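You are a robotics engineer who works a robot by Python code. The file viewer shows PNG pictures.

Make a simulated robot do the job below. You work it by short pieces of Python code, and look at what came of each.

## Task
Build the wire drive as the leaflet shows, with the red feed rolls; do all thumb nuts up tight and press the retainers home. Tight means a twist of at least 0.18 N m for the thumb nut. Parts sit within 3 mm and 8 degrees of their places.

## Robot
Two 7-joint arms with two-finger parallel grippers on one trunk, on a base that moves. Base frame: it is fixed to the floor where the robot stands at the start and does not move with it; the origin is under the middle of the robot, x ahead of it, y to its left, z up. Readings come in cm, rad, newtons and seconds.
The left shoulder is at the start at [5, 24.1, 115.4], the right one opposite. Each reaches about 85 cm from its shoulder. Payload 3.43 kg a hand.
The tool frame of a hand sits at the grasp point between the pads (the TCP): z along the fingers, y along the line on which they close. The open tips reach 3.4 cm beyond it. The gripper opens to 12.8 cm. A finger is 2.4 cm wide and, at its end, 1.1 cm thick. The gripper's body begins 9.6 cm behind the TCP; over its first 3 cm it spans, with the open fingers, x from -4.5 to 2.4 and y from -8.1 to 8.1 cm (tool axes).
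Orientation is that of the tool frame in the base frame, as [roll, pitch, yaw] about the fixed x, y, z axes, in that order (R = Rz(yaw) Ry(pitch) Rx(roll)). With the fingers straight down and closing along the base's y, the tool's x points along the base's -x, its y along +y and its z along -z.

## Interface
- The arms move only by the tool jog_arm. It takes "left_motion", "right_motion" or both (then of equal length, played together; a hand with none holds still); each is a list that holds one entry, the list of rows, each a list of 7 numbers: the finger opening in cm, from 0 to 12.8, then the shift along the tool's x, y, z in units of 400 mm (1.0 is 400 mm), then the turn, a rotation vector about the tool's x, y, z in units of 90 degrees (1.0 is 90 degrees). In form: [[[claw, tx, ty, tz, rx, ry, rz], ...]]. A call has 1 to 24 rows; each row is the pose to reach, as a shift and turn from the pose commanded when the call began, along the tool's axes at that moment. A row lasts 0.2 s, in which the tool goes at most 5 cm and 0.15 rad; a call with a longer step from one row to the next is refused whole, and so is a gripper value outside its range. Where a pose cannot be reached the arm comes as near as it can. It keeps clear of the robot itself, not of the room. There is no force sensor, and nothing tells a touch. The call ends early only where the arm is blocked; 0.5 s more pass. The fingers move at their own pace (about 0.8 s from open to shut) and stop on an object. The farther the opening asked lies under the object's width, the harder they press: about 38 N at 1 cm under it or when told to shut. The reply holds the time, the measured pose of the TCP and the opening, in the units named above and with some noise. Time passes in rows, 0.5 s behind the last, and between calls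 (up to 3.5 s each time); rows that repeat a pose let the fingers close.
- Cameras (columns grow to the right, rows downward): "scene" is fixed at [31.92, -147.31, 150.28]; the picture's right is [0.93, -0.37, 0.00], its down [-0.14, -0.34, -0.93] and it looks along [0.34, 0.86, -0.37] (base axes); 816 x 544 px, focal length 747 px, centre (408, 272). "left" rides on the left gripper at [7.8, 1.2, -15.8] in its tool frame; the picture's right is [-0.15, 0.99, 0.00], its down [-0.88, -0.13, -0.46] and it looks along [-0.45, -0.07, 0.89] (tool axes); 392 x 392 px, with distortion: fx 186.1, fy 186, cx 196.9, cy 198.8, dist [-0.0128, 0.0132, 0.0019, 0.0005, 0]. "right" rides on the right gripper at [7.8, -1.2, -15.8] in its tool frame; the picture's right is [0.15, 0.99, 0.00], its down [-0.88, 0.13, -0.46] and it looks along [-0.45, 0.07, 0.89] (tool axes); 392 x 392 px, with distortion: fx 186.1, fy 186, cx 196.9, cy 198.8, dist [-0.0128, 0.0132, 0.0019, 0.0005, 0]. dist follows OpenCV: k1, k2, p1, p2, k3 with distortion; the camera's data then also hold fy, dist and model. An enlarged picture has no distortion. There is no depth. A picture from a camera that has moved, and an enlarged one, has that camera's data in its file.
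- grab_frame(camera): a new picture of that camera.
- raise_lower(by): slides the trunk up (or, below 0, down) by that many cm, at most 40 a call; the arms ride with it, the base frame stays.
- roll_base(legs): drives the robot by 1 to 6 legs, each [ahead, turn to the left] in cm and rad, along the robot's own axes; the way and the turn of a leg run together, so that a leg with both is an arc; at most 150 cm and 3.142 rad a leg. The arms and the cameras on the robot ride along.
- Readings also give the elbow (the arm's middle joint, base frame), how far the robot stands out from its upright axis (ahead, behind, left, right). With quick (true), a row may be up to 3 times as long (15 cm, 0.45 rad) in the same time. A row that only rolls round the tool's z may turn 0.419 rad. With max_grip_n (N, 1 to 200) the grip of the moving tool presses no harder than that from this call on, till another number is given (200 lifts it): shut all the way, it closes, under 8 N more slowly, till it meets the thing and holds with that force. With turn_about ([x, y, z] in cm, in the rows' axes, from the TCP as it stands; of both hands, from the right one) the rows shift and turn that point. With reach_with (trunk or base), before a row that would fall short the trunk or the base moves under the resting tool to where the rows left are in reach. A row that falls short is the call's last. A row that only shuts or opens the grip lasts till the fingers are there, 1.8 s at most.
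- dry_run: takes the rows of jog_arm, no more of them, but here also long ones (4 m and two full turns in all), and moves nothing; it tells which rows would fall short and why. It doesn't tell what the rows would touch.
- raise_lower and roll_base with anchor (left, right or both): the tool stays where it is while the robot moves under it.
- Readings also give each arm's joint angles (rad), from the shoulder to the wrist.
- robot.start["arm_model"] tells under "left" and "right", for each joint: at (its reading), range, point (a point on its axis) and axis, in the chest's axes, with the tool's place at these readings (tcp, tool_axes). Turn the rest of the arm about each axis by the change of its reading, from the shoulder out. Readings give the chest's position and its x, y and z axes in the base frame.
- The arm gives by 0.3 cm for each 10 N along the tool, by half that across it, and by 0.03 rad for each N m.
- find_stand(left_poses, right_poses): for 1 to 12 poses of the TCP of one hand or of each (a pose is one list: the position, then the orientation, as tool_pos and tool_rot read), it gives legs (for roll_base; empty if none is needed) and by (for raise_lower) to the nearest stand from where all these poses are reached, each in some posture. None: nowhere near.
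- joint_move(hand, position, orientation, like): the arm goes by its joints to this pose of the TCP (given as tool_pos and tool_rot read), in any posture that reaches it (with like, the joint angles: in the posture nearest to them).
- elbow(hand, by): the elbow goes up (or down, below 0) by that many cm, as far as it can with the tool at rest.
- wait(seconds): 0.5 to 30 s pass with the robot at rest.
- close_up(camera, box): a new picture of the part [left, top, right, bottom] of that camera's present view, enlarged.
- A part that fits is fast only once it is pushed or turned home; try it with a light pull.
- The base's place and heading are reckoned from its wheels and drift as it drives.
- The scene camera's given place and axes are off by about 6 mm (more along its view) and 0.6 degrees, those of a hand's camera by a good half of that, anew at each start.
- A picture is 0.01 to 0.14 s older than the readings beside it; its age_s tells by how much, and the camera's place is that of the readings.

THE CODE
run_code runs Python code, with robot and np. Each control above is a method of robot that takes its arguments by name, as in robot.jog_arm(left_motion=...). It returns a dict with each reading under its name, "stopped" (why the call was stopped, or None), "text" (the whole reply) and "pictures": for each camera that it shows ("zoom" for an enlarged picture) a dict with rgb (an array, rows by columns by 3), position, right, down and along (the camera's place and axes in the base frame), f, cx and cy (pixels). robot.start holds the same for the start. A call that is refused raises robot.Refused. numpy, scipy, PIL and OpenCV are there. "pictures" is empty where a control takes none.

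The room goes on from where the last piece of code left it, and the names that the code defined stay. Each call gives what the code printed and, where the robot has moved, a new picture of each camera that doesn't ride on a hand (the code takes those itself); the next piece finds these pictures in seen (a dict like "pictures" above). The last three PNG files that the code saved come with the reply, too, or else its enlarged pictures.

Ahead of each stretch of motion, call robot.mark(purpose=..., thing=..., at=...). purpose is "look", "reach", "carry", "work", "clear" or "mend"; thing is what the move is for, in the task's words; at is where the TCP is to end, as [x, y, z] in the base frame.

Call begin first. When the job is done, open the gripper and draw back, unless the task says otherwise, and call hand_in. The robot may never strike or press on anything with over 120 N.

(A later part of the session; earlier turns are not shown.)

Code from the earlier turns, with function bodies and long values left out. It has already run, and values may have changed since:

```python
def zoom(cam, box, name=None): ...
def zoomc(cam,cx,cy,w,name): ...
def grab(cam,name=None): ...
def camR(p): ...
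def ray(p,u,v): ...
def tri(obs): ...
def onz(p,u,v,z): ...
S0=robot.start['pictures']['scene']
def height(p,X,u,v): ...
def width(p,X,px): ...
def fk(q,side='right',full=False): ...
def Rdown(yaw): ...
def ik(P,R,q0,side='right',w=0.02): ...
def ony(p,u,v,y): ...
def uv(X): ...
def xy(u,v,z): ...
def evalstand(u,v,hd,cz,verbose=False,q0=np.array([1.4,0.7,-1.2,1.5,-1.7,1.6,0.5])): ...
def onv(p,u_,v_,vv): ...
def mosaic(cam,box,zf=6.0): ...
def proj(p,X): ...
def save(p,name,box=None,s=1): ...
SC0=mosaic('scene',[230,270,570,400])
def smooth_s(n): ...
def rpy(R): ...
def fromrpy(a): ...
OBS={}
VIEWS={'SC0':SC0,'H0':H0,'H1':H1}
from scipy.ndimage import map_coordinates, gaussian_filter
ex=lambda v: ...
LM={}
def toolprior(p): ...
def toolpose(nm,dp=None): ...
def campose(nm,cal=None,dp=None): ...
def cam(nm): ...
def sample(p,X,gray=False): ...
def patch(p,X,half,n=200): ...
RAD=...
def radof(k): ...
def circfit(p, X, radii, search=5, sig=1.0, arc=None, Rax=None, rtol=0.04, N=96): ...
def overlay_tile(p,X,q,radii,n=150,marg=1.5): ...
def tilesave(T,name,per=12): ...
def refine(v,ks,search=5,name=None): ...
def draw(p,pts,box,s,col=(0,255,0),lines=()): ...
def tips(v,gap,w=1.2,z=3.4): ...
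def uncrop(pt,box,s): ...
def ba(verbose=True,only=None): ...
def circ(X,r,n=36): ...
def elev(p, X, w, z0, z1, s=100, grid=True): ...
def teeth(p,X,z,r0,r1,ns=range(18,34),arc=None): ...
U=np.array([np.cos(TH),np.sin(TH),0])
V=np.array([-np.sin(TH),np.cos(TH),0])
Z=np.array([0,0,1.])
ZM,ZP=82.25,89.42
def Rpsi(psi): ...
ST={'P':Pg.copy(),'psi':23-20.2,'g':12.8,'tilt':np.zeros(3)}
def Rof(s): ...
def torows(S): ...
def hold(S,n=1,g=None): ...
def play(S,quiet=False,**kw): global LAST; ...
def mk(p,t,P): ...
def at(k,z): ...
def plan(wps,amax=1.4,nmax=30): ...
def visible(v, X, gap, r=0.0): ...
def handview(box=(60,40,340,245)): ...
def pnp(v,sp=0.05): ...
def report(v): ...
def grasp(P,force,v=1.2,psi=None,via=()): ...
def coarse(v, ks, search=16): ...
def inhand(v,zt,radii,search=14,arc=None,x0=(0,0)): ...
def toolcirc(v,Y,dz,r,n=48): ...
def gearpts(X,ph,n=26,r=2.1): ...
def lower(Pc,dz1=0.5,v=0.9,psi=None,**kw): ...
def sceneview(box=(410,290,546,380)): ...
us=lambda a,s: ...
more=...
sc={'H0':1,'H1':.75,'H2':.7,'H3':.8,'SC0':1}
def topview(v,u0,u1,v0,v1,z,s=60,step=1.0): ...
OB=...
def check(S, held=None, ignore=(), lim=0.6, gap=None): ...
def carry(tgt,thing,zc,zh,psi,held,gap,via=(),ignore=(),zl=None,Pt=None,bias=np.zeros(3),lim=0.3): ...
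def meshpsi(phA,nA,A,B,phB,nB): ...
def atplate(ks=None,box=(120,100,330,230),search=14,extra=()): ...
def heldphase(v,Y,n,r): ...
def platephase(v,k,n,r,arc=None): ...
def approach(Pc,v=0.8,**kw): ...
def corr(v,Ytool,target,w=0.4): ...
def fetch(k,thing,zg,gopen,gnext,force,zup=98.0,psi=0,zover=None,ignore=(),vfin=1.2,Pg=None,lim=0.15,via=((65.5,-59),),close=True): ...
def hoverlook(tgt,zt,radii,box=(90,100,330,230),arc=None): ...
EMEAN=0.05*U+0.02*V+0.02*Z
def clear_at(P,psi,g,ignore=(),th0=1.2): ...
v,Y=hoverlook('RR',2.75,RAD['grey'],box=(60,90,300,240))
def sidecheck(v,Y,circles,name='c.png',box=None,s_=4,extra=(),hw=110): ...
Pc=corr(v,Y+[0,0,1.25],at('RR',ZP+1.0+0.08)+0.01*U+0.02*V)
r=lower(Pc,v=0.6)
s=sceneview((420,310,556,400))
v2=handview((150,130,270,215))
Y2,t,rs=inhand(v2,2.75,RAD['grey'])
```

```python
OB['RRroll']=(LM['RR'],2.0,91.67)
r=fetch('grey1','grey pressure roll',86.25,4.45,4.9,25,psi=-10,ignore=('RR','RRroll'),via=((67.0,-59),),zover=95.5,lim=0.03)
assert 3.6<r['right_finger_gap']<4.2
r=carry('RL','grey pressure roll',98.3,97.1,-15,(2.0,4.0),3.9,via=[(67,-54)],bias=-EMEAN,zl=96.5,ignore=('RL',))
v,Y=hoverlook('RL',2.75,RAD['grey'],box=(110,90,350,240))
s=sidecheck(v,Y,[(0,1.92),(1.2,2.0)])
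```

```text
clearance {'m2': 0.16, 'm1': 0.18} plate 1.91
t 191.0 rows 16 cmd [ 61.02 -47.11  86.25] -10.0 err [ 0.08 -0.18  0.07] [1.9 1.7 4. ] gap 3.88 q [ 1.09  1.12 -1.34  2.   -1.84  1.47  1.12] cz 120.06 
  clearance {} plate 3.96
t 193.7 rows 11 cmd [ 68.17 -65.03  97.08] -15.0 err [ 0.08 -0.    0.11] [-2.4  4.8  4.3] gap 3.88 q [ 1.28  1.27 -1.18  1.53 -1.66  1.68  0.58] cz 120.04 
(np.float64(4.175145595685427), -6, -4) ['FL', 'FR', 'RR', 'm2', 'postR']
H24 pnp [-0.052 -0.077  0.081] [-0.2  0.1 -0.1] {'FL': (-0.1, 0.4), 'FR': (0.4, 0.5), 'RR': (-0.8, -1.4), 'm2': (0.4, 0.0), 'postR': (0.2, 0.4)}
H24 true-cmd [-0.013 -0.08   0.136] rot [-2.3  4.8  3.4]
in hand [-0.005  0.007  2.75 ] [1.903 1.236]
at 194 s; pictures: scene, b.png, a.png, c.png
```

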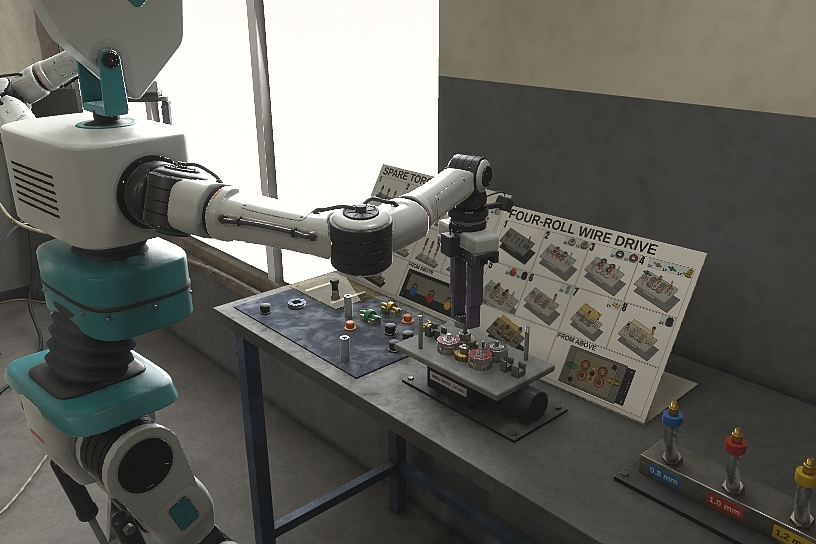

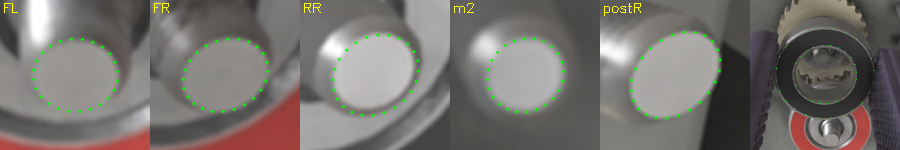

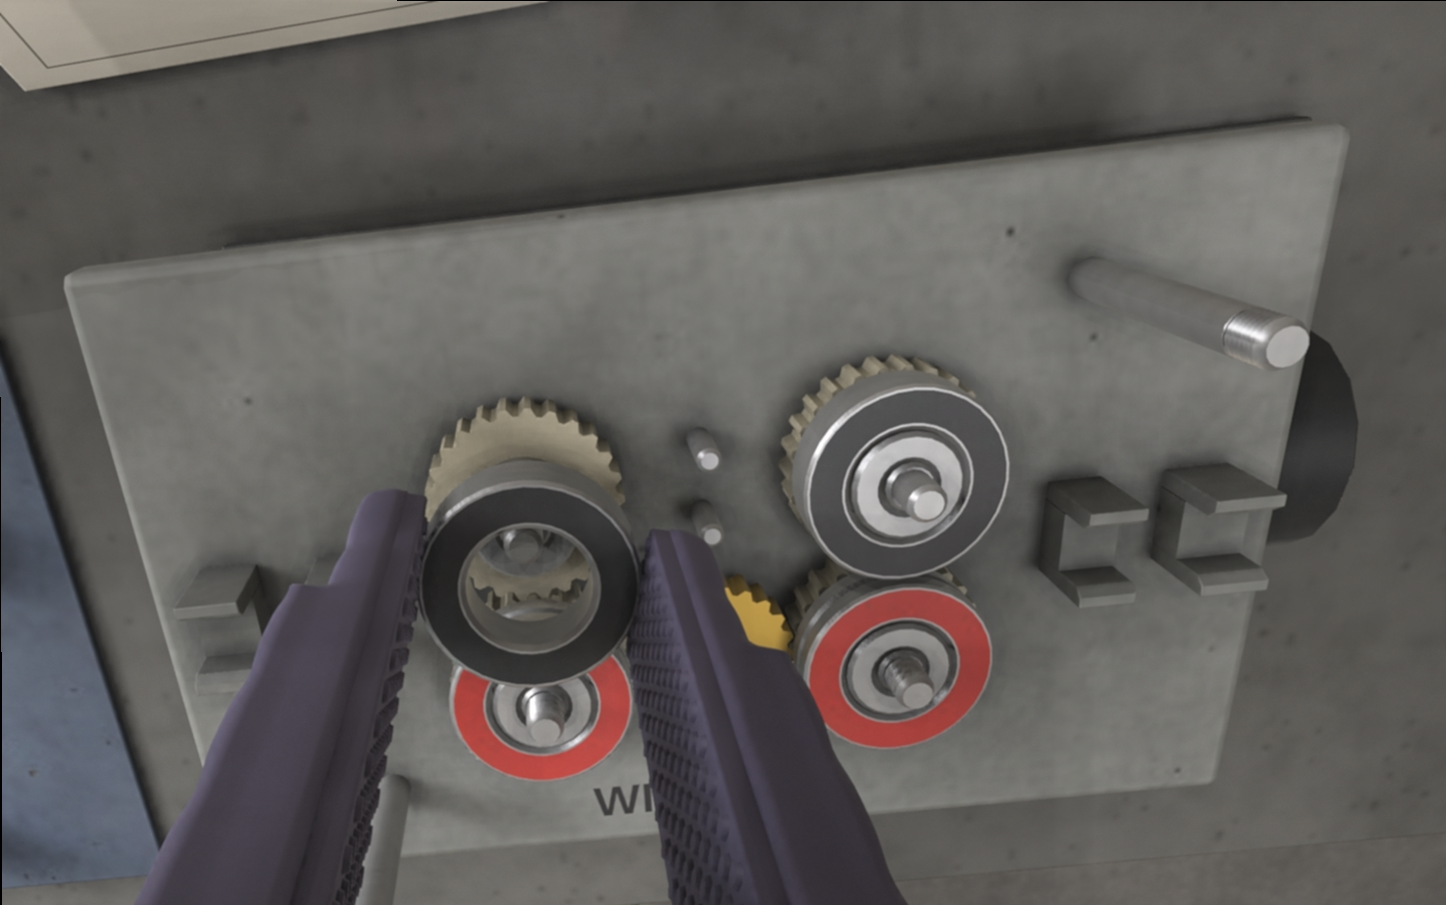

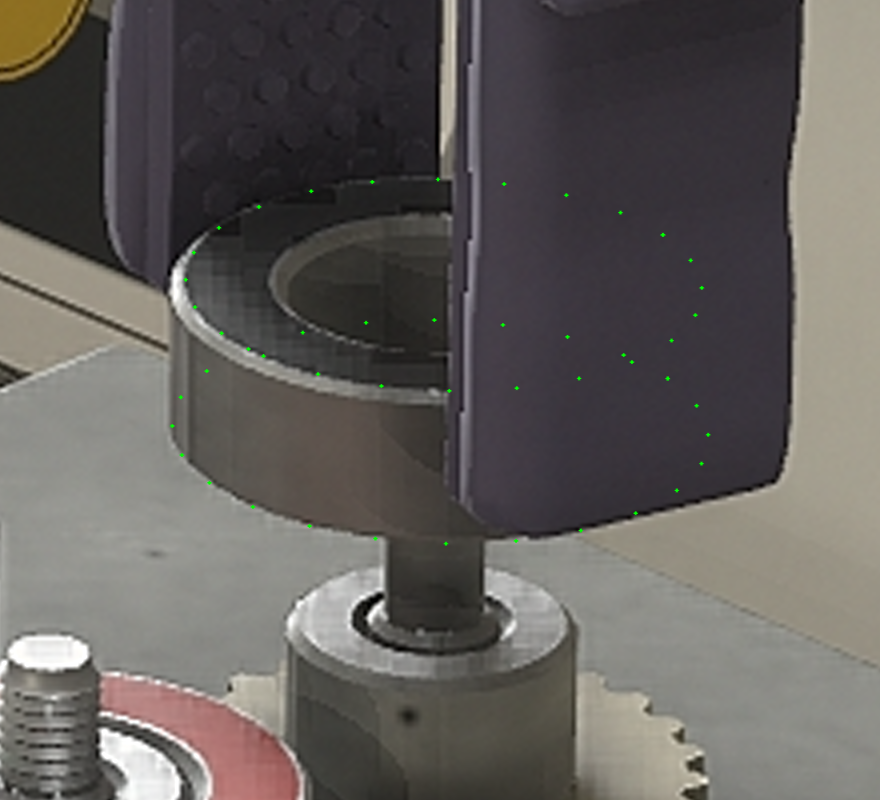

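```python
EMEAN=0.03*U-0.02*V+0.05*Z
Pc=corr(v,Y+[0,0,1.25],at('RL',ZP+1.0+0.08)+0.01*U);print(uv(Pc),clear_at(Pc,-15,4.4,('RL',)))
r=lower(Pc,v=0.6)
s=sceneview((410,300,546,390));save(VIEWS[s],'c.png',box=(50,50,650,450),s=2)
im=np.vstack([np.hstack([topview(a,64.5,67.8,-62,-57,91.42,150,.5),topview(b,64.5,67.8,-80.7,-75.7,91.42,150,.5)]) for a,b in (('H17','H14'),('H7','H7'))]);save(im,'a.png')
p=cam('H2');save(np.hstack([topview('H2',73.5,78.8,-49.8,-44.5,84.7,120,.5),topview('H3',73.5,78.8,-49.8,-44.5,84.7,120,.5),topview('H1',73.5,78.8,-49.8,-44.5,84.7,120,.5)]),'b.png')
```

```text
[ 68.246 -64.954  94.415] [('m2', 0.3), ('m1', 0.36), ('fork113', 0.78)]
t 195.2 rows 6 cmd [ 68.25 -64.95  94.42] -15.0 err [ 0.18 -0.05  0.11] [-2.4  4.8  4.3] gap 3.88 q [ 1.23  1.26 -1.2   1.53 -1.67  1.62  0.58] cz 120.04
at 195 s; pictures: scene, c.png, a.png, b.png
```

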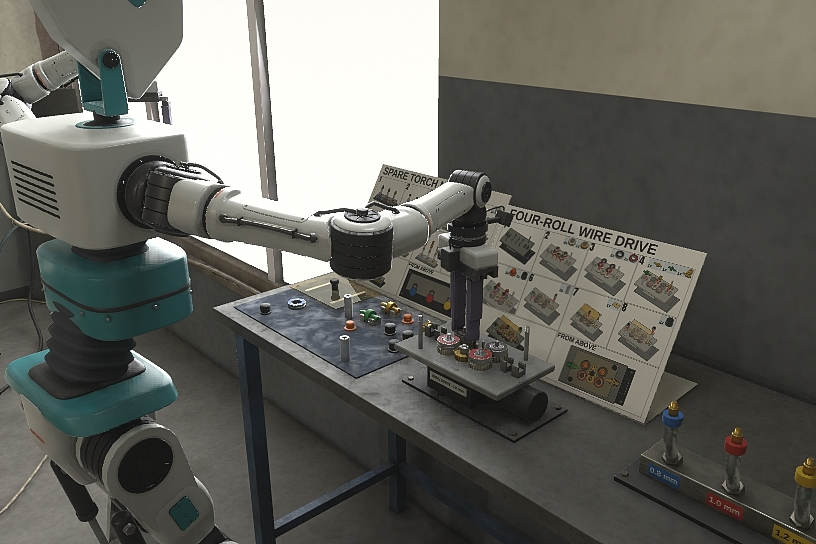

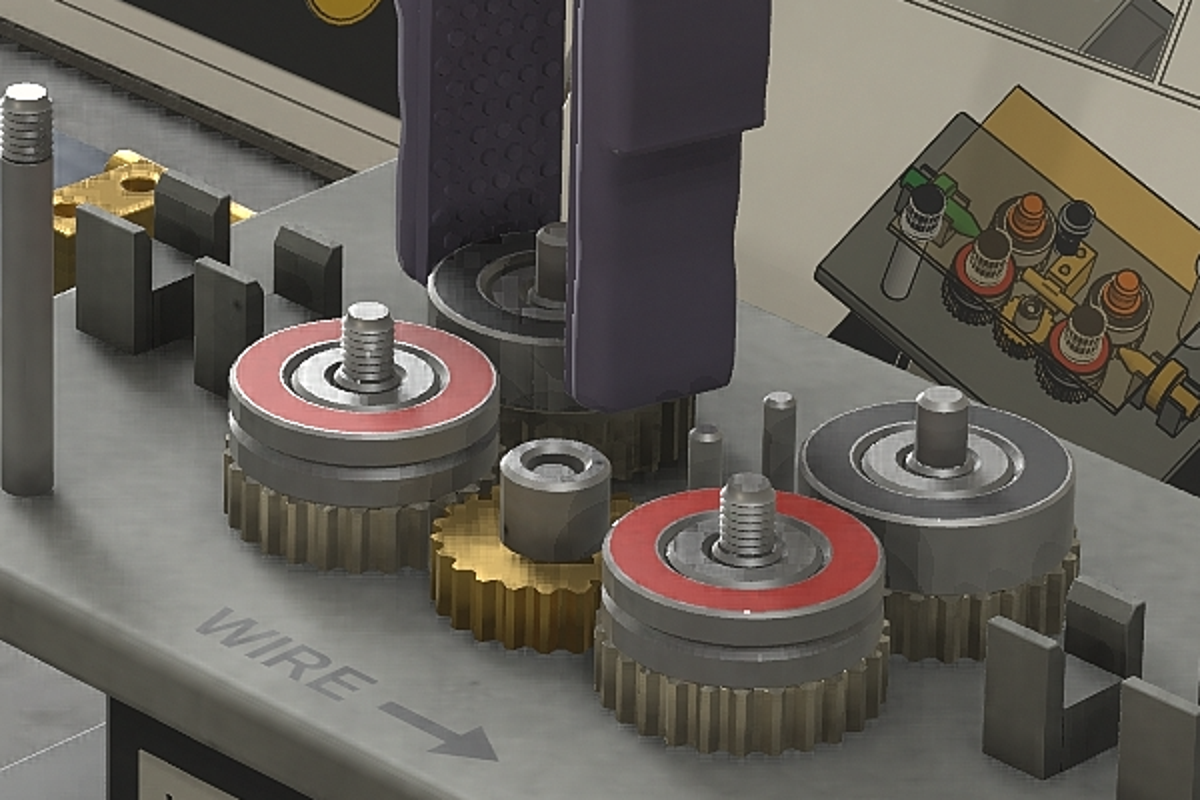

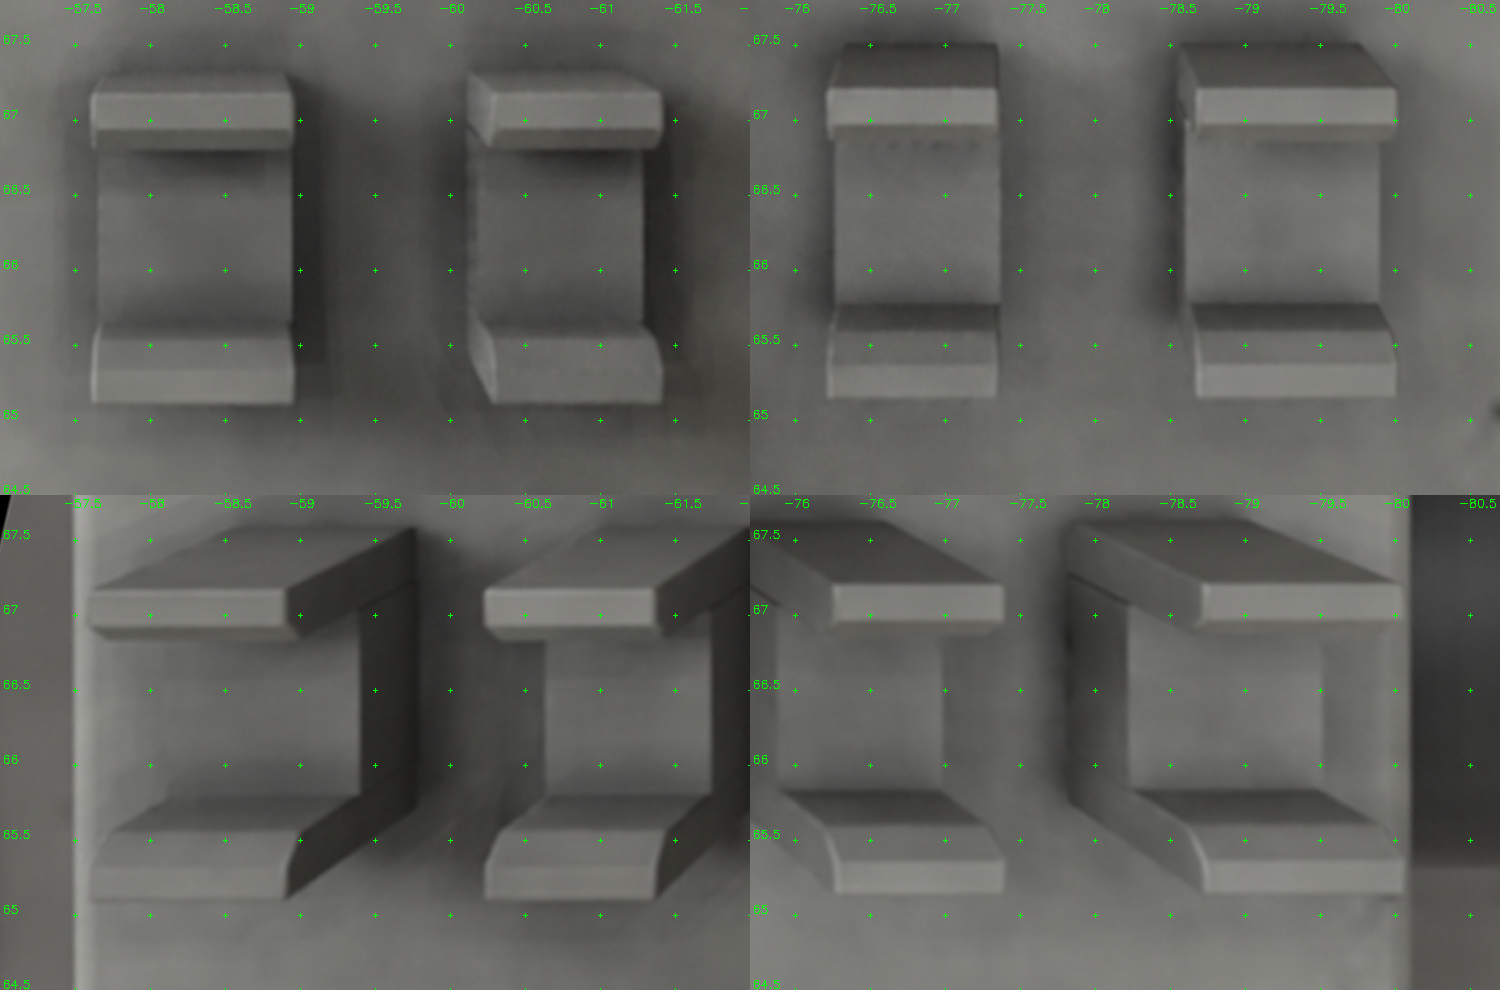

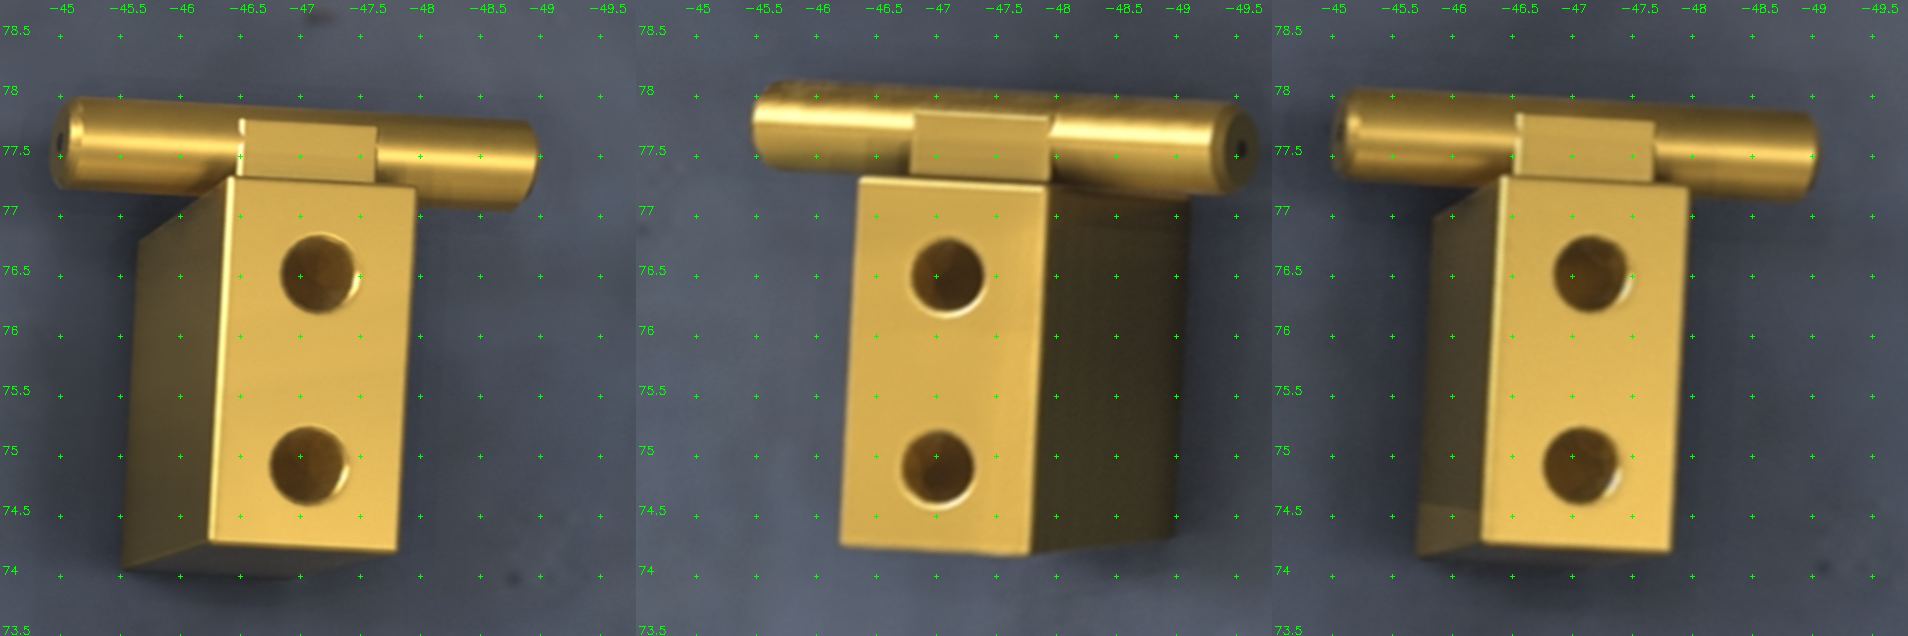

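```python
OB['RLroll']=(LM['RL'],2.0,91.67)
for k,o in more.items():
    X,e=tri([(cam(n),*us(a,sc[n])) for n,a in o.items()]);LM[k]=X;print(k,uv(X).round(2),end='; ')
print()
A,e=tri([(cam('H1'),*us((1308,155),.75)),(cam('H0'),905,700),(cam('H3'),*us((394,57),.8))]);print('left leaflet foot',uv(A),e)
B,e=tri([(cam('H1'),*us((1363,414),.75)),(cam('H3'),*us((577,353),.8)),(cam('H2'),*us((1431,268),.7))]);print('right leaflet foot',uv(B),e)
S0c=dict(S0);S0c.update(position=cam('SC0')['position'],right=cam('SC0')['right'],down=cam('SC0')['down'],along=cam('SC0')['along'])
print('top',uv(onv(S0c,510,195,A@V)),uv(onv(S0c,707,253,uv(onz(S0c,643,422,B[2]))[1])),uv(onz(S0c,643,422,B[2])))
save(np.vstack([np.hstack([topview(n,u0-1.8,u0+1.8,-37,-30,83.75,120,.5) for n in ns]) for u0,ns in ((77.2,('H1','H0')),(71.2,('H1','H2')))]),'a.png')
p=cam('SC0');L=[]
def guide_lines(C,ax):
    e1=np.cross(Z,ax);a=np.linspace(0,2*np.pi,25);ring=lambda t,r:C+t*ax+r*(np.cos(a)[:,None]*e1+np.sin(a)[:,None]*Z)
    return [ring(.5,1.4),ring(-.5,1.4),ring(-.6,1.3),ring(-2.5,.5),ring(3.6,.2)]
q=proj(p,LM['green']);save(draw(p,np.vstack(guide_lines(xy(71.18,-34.08,83.75),V)+guide_lines(xy(77.19,-34.06,83.75),V)),[q[0]-90,q[1]-100,q[0]+210,q[1]+80],5),'b.png')
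```

```text
nut0 [ 57.12 -14.5   84.23]; nut1 [ 70.48 -41.35  84.23]; nut2 [ 70.84 -46.52  84.22]; nut3 [ 66.16 -47.75  84.16]; h1 [ 76.51 -47.15  84.73]; h2 [ 74.92 -47.04  84.73]; gtip [ 71.15 -30.53  83.74]; btip [ 77.15 -30.49  83.76]; knob [ 74.66 -16.79  86.24]; 
left leaflet foot [ 83.13  -49.376  82.544] [0.025 0.044 0.022]
right leaflet foot [ 77.148 -54.08   82.493] [0.018 0.013 0.024]
top [ 97.59  -49.376 108.724] [ 93.268 -95.608 108.703] [ 79.063 -95.608  82.493]
at 195 s; pictures: a.png, b.png
```

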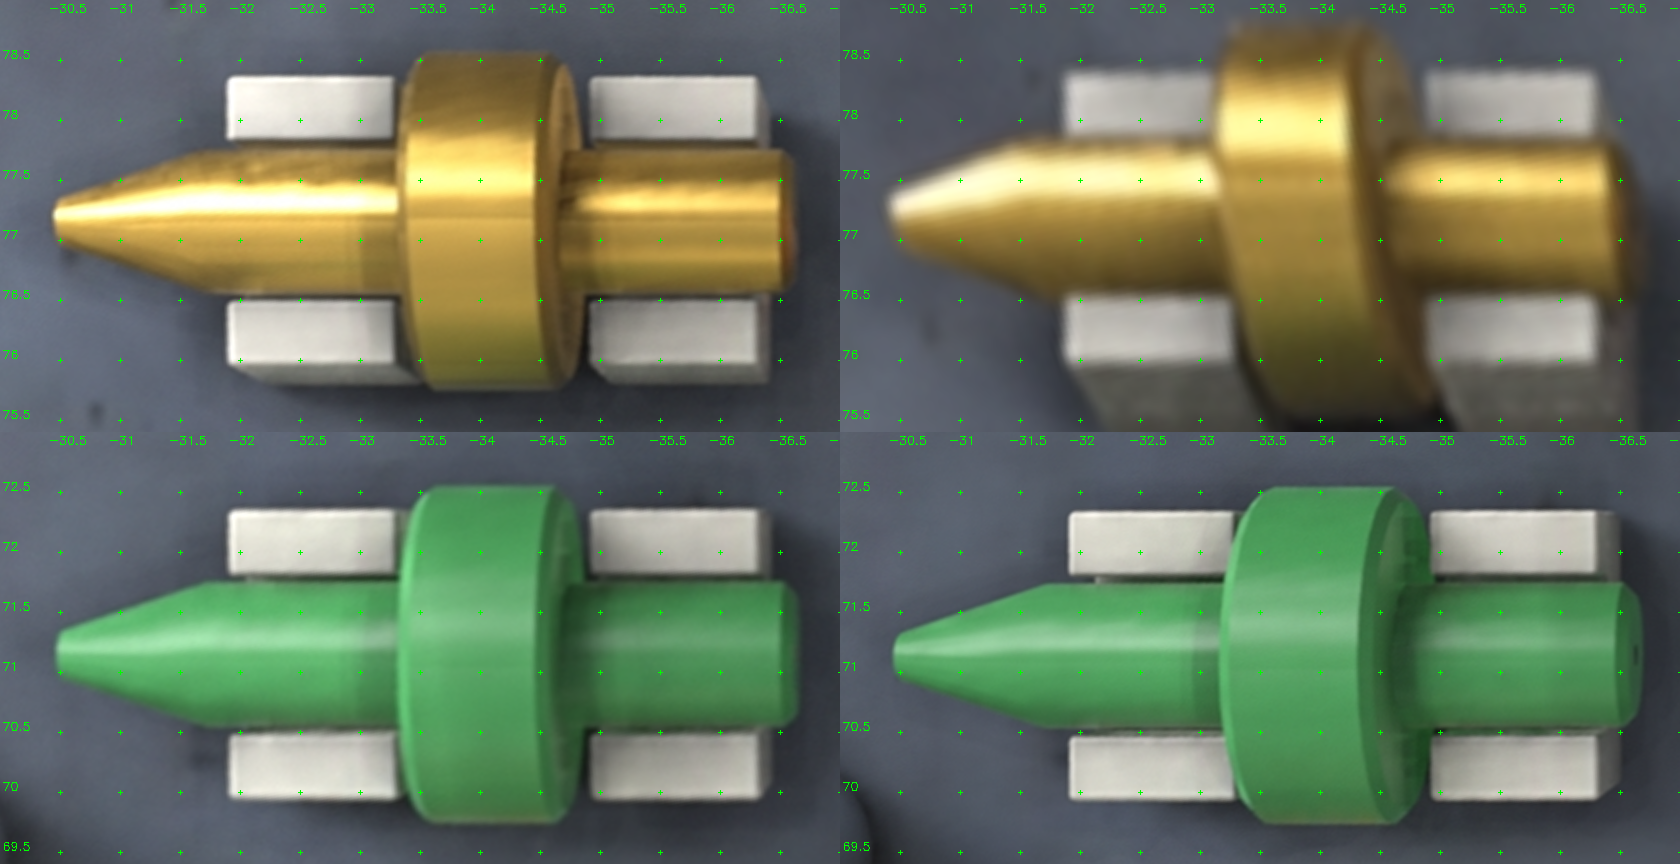

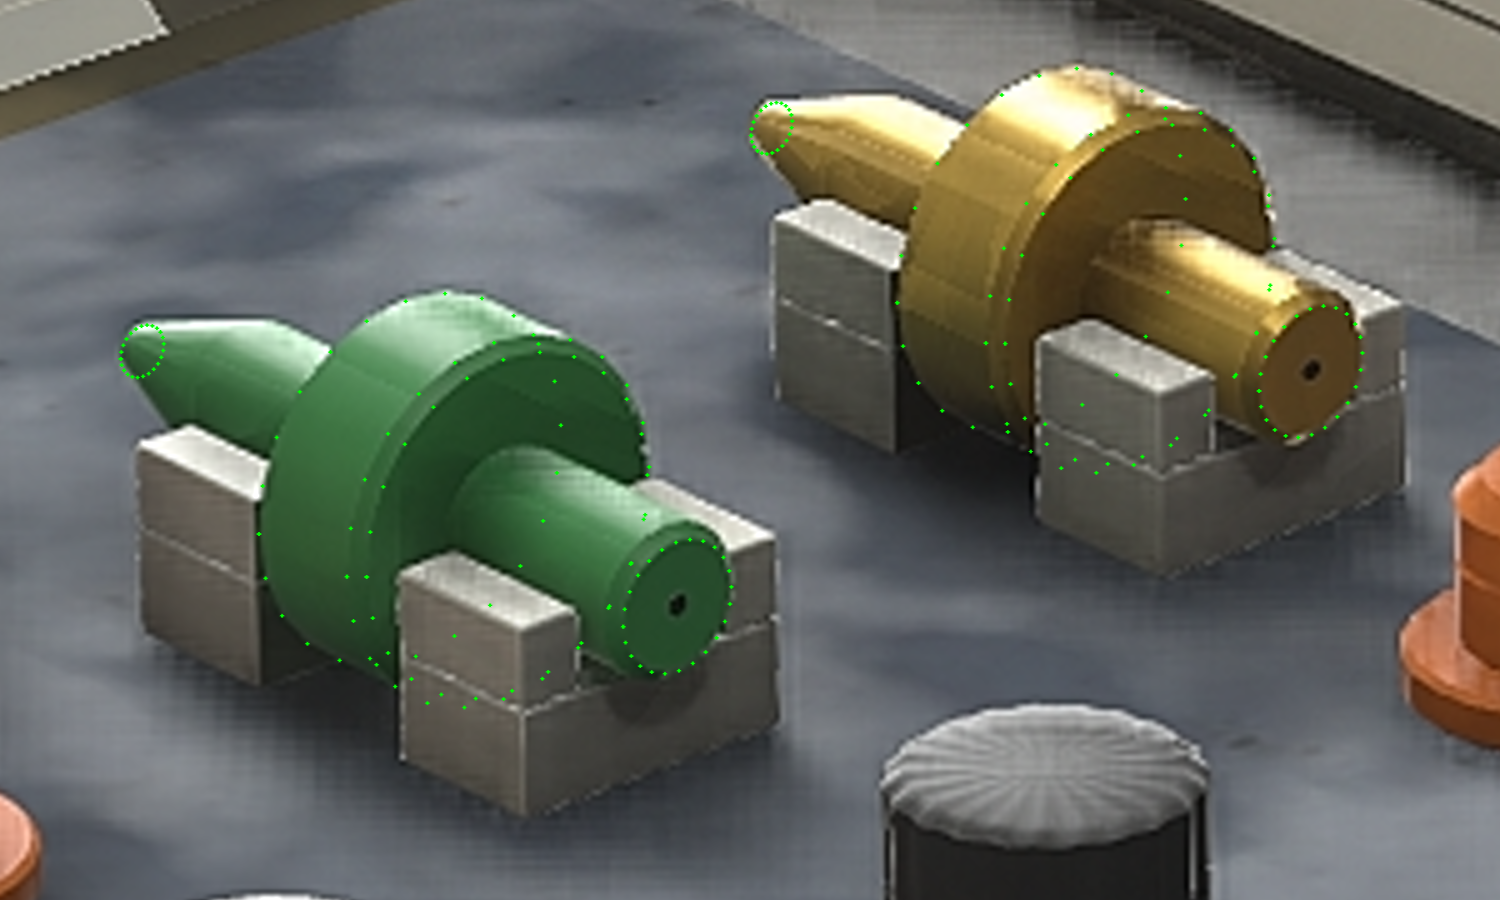

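```python
LM['green']=xy(71.15,-34.08,83.76);LM['brass']=xy(77.16,-34.08,83.76);LM['mid']=(LM['h1']+LM['h2'])/2
LM['forkL']=xy(66.16,-59.62,91.02);LM['forkR']=xy(66.18,-78.02,91.02)
OB['green']=(LM['green'],1.5,85.2);OB['brass']=(LM['brass'],1.5,85.2)
r=fetch('brass','brass wire guide',86.6,4.45,3.8,30,psi=-90,ignore=('RL','RLroll'),via=(),zover=94.0,lim=0.05,Pg=at('brass',86.6)-0.04*U)
assert 2.4<r['right_finger_gap']<2.95
v0=handview((100,90,330,240));save(VIEWS[v0],'a.png')
```

```text
clearance {'m2': 0.31, 'm1': 0.38} plate 1.9
t 201.5 rows 19 cmd [ 77.12 -34.08  86.6 ] -90.0 err [0.07 0.02 0.03] [ 4.  -0.6  0.2] gap 2.71 q [ 1.25  0.45 -1.33  1.2  -1.87  1.55  2.36] cz 119.9
at 202 s; pictures: scene, a.png
```

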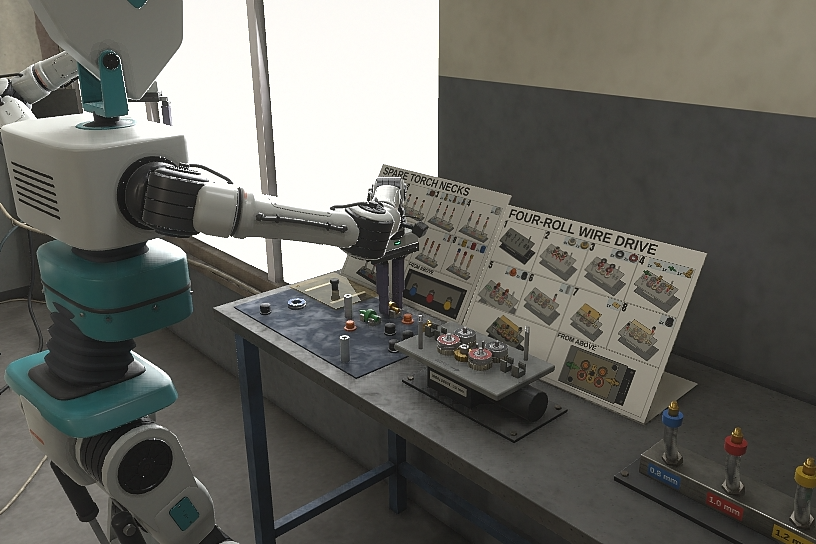

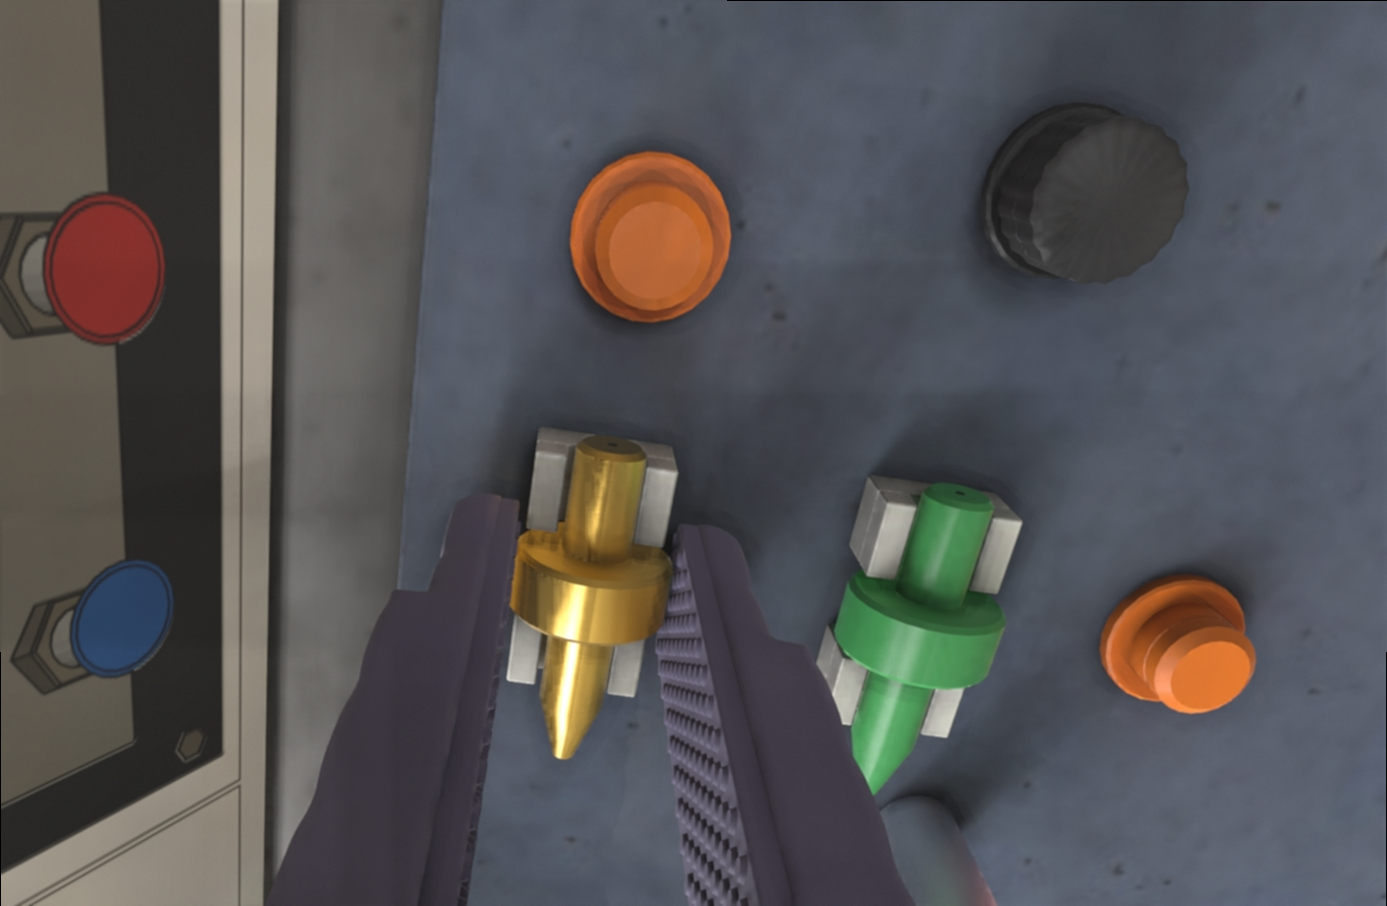

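```python
r=carry('forkR','brass wire guide',98.2,96.15,-90,(3.6,4.25),2.7,via=[(67,-56),(66.2,-68)],bias=-EMEAN,zl=94,ignore=('RR','FR','RRroll','FRroll'),lim=0.2)
PLATEK=['FL','FR','RL','RR','m1','m2','postL','postR']
v,T=atplate(box=(90,100,300,245));pnp(v);report(v);OBS.pop(v);tilesave(T,'b.png')
def guidefit(views,vt,x0,sgn):
    # guide pose in the tool frame from ring edges; sgn: tip along tool x
    P,R=toolpose(vt);out=[]
    G=[]
    for n in views:
        p=cam(n);g=p['rgb'].astype(np.float32);G.append((p,gaussian_filter(g,(1.1,1.1,0),order=(0,1,0)),gaussian_filter(g,(1.1,1.1,0),order=(1,0,0))))
    return G
def guide_tool(v,x,z,sgn,y=0,pitch=0):
    P,R=toolpose(v);ax=R@np.array([sgn*np.cos(pitch),0,np.sin(pitch)]);return guide_lines(P+R@np.array([x,y,z]),ax)
def guideshow(v,s,x,z,sgn,y=0,pitch=0,name='a.png'):
    L=guide_tool(v,x,z,sgn,y,pitch);P,R=toolpose(v);C=P+R@np.array([x,0,z]);ims=[]
    p=cam(v);q=proj(p,C);ims.append(draw(p,np.vstack(L),[q[0]-120,q[1]-210,q[0]+120,q[1]+210],2.4))
    p=cam(s);q=proj(p,C);ims.append(draw(p,np.vstack(L),[q[0]-120,q[1]-84,q[0]+120,q[1]+117.6],5)[:ims[0].shape[0]])
    h=min(i.shape[0] for i in ims);save(np.hstack([i[:h] for i in ims]),name)
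def scenearound(X):
    q0=proj(cam('SC0'),X);q=(q0-[SC0['cx'],SC0['cy']])/6+[408,272];return sceneview((q[0]-68,q[1]-45,q[0]+68,q[1]+45))
s=scenearound(LM['forkR']+2*Z);guideshow(v,s,0,2.84,-1)
```

```text
clearance {'fork200': 0.4, 'fork201': 0.4, 'fork202': 0.4, 'fork203': 0.4, 'fork210': 0.4, 'fork211': 0.4, 'fork212': 0.4, 'fork213': 0.4, 'fork300': 0.4, 'fork301': 0.4, 'fork302': 0.4, 'fork303': 0.4, 'fork310': 0.4, 'fork311': 0.4, 'fork312': 0.4, 'fork313': 0.4} plate 3.61
t 205.4 rows 17 cmd [ 66.15 -78.    96.1 ] -90.0 err [ 0.17  0.11 -0.07] [-1.   1.6 -0.8] gap 2.71 q [ 1.21  1.37 -1.12  1.23 -1.67  1.64  1.5 ] cz 119.9 
(np.float64(5.937003313604983), 2, -5) ['FR', 'm1', 'postR']
H28 pnp [0.026 0.084 0.046] [-0.2 -0.1  0.1] {'FR': (0.3, 0.2), 'm1': (-0.1, -0.5), 'postR': (-0.2, 0.5)}
H28 true-cmd [0.113 0.138 0.011] rot [-0.6  1.5 -1. ]
at 205 s; pictures: scene, b.png, a.png
```

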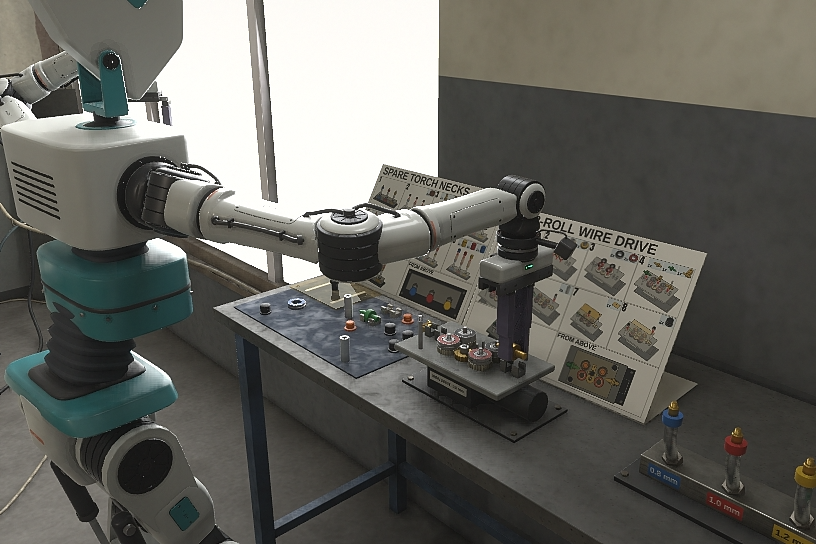

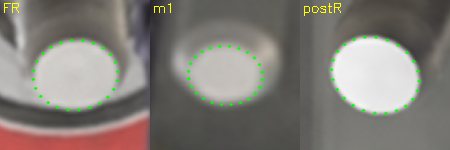

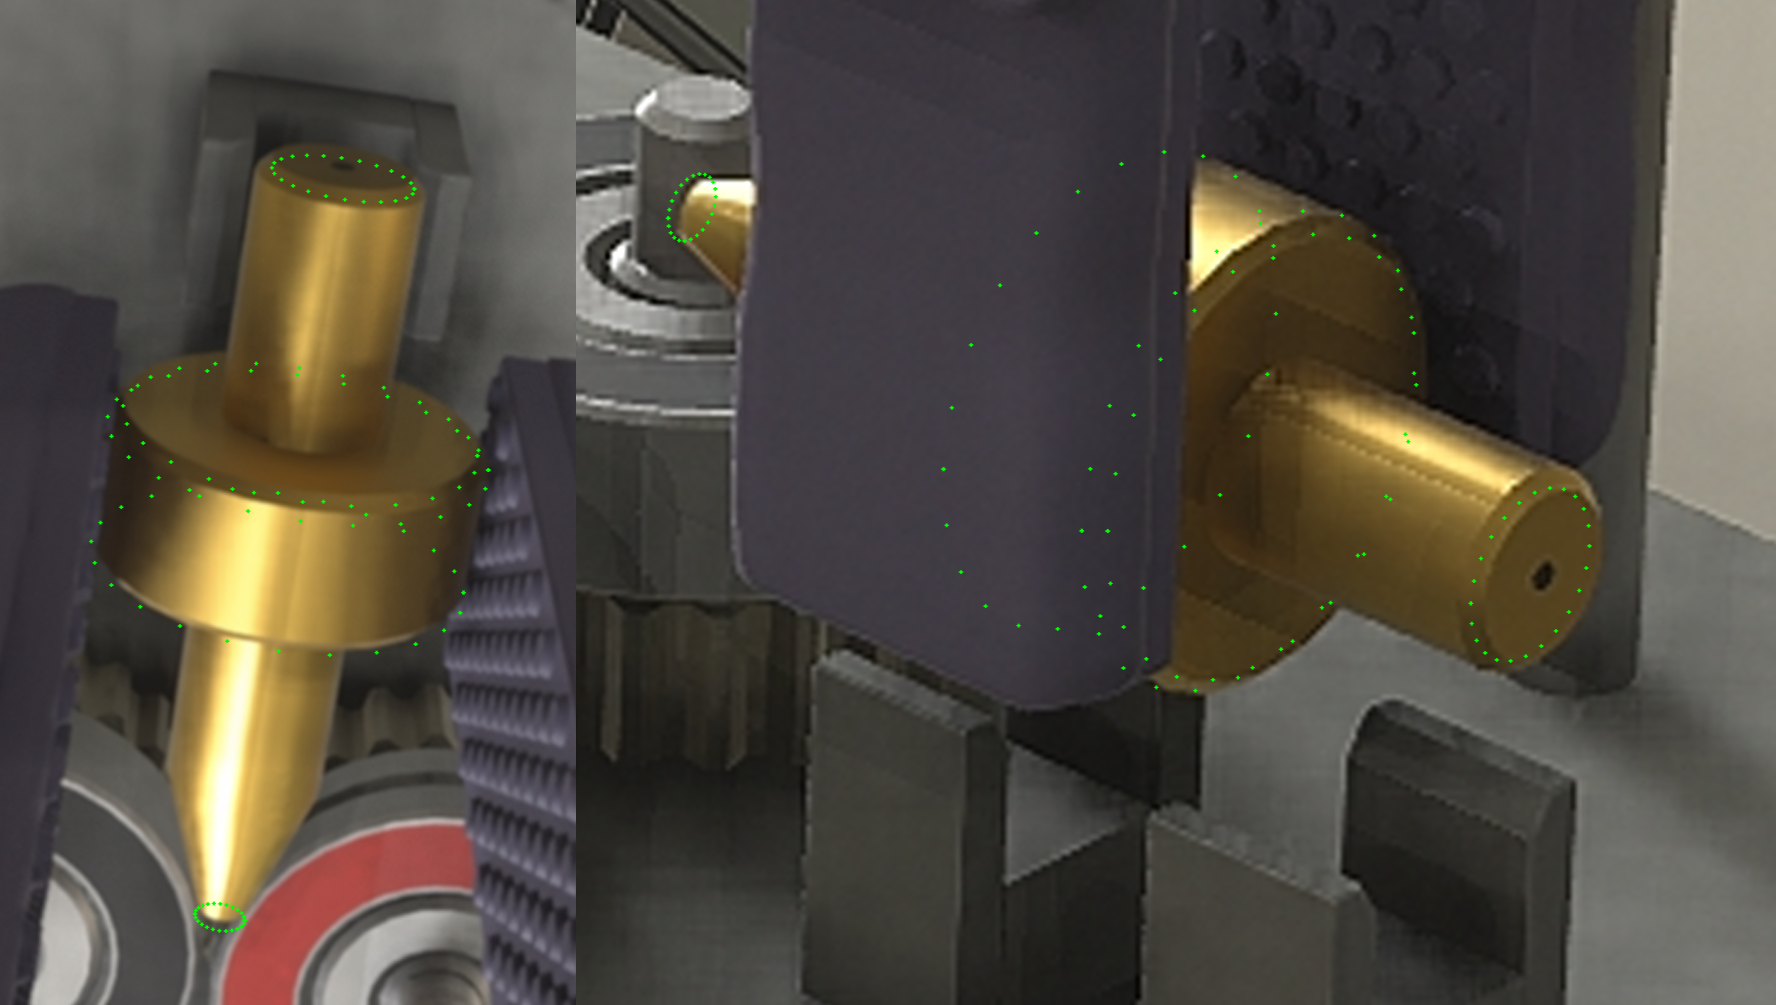

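```python
Y=np.array([0.08,0,2.84]);Pc=corr(v,Y,LM['forkR']-0.05*Z,0.5);print(uv(Pc))
S=plan([dict(P=np.r_[Pc[:2],ST['P'][2]-0.3],v=.5,r=.1),dict(P=Pc,v=.45)],amax=0.7);r=play(S)
v2,T=atplate(box=(90,100,300,245));pnp(v2);report(v2);OBS.pop(v2)
s=scenearound(LM['forkR']);guideshow(v2,s,0.08,2.84,-1);P,R=toolpose(v2);print(uv(P+R@Y))
```

```text
[ 66.113 -77.997  93.78 ]
t 206.9 rows 6 cmd [ 66.11 -78.    93.78] -90.0 err [ 0.04 -0.02  0.14] [-1.   1.6 -0.8] gap 2.71 q [ 1.16  1.36 -1.13  1.23 -1.66  1.58  1.49] cz 119.9 
(np.float64(7.273905353712501), 4, -2) ['FR', 'postR']
H30 pnp [0.061 0.028 0.027] [ 0.  -0.  -0.1] {'FR': (-0.1, 0.1), 'postR': (-0.1, 0.0)}
H30 true-cmd [0.078 0.017 0.097] rot [ 0.6  1.5 -1. ]
[ 66.187 -78.059  91.037]
at 207 s; pictures: scene, a.png
```

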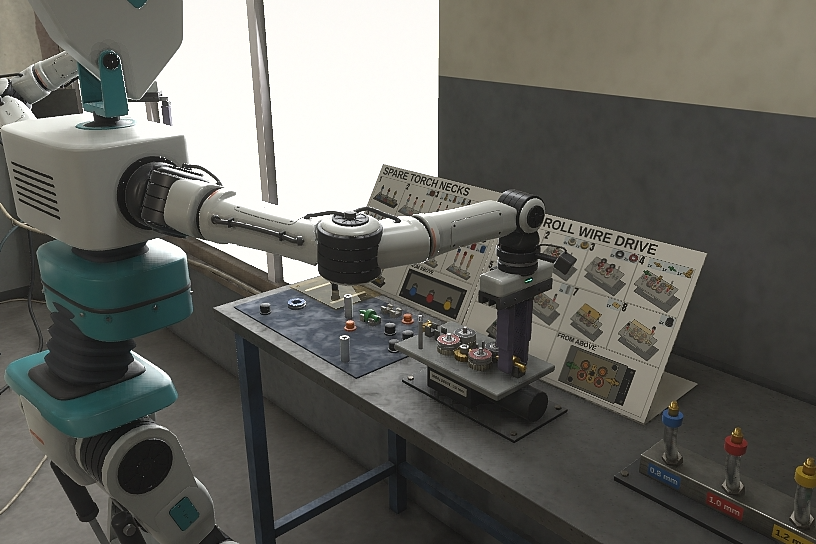

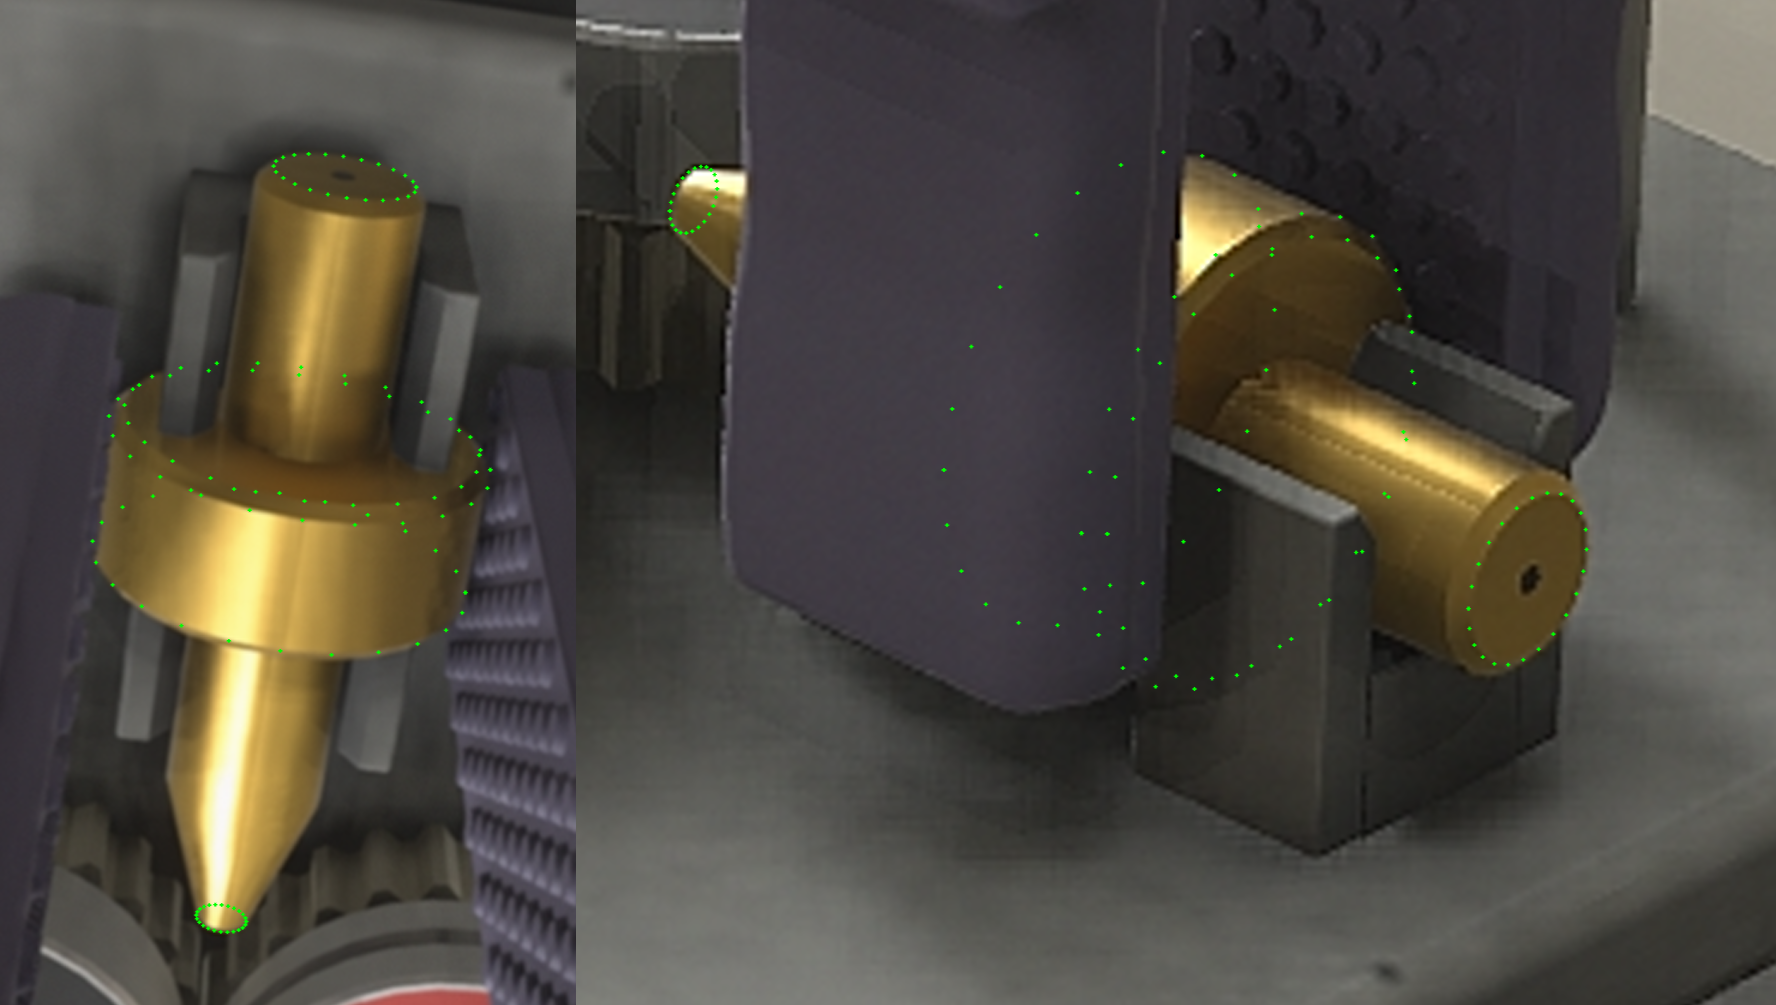

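```python
OB['brassP']=(LM['forkR'],1.4,92.45)
r=fetch('green','green wire guide',86.6,3.6,3.8,30,psi=-90,ignore=('brassP',),via=((66.5,-58),),zup=97.5,zover=93.0,lim=0.05,Pg=at('green',86.6)-0.04*U)
assert 2.4<r['right_finger_gap']<2.95
def spin_path(pts,psi1,vend=None,amax=2.2,r=4):
    # turn the hand evenly along the whole way
    Pp=[ST['P']]+list(pts);L=np.r_[0,np.cumsum([np.linalg.norm(b-a) for a,b in zip(Pp,Pp[1:])])]
    return plan([dict(P=p_,psi=ST['psi']+(psi1-ST['psi'])*l/L[-1],v=4.85,r=r) for p_,l in zip(pts,L[1:])],amax=amax)
Pt=at('forkL',96.15)-EMEAN;mk('carry','green wire guide',Pt)
r=play(plan([dict(P=ST['P']+1.2*Z,v=1.2,r=0),dict(P=ST['P']+4.5*Z,v=2.5)]))
S=spin_path([xy(70,-41,97.0),xy(66.8,-56,97.4),Pt],90);print(len(S),np.abs(np.diff(S[:,3])).max())
assert check(S,(3.6,4.25),gap=2.7,lim=0.35)>0.25
r=play(S)
v,T=atplate(box=(90,100,330,245));pnp(v);report(v);OBS.pop(v);tilesave(T,'b.png')
s=scenearound(LM['forkL']+2*Z);guideshow(v,s,0,2.84,-1)
```

```text
clearance {} plate 3.8
t 212.4 rows 19 cmd [ 71.11 -34.08  86.6 ] -90.0 err [0.17 0.03 0.04] [-6.   0.6 -1.8] gap 2.66 q [ 1.2   0.58 -1.34  1.52 -1.88  1.59  2.55] cz 119.7 
t 213.6 rows 4 cmd [ 71.11 -34.08  91.1 ] -90.0 err [0.19 0.11 0.06] [-6.   0.6 -1.8] gap 2.66 q [ 1.27  0.59 -1.3   1.55 -1.82  1.67  2.57] cz 119.7 
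24 8.274789131168994
  clearance {'FLroll': 0.18, 'RLroll': 0.2} plate 2.73
Traceback (most recent call last):
  File "code56", line 12, in <module>
    assert check(S,(3.6,4.25),gap=2.7,lim=0.35)>0.25
           ^^^^^^^^^^^^^^^^^^^^^^^^^^^^^^^^^^^^^^^^^
AssertionError
at 214 s; pictures: scene
```

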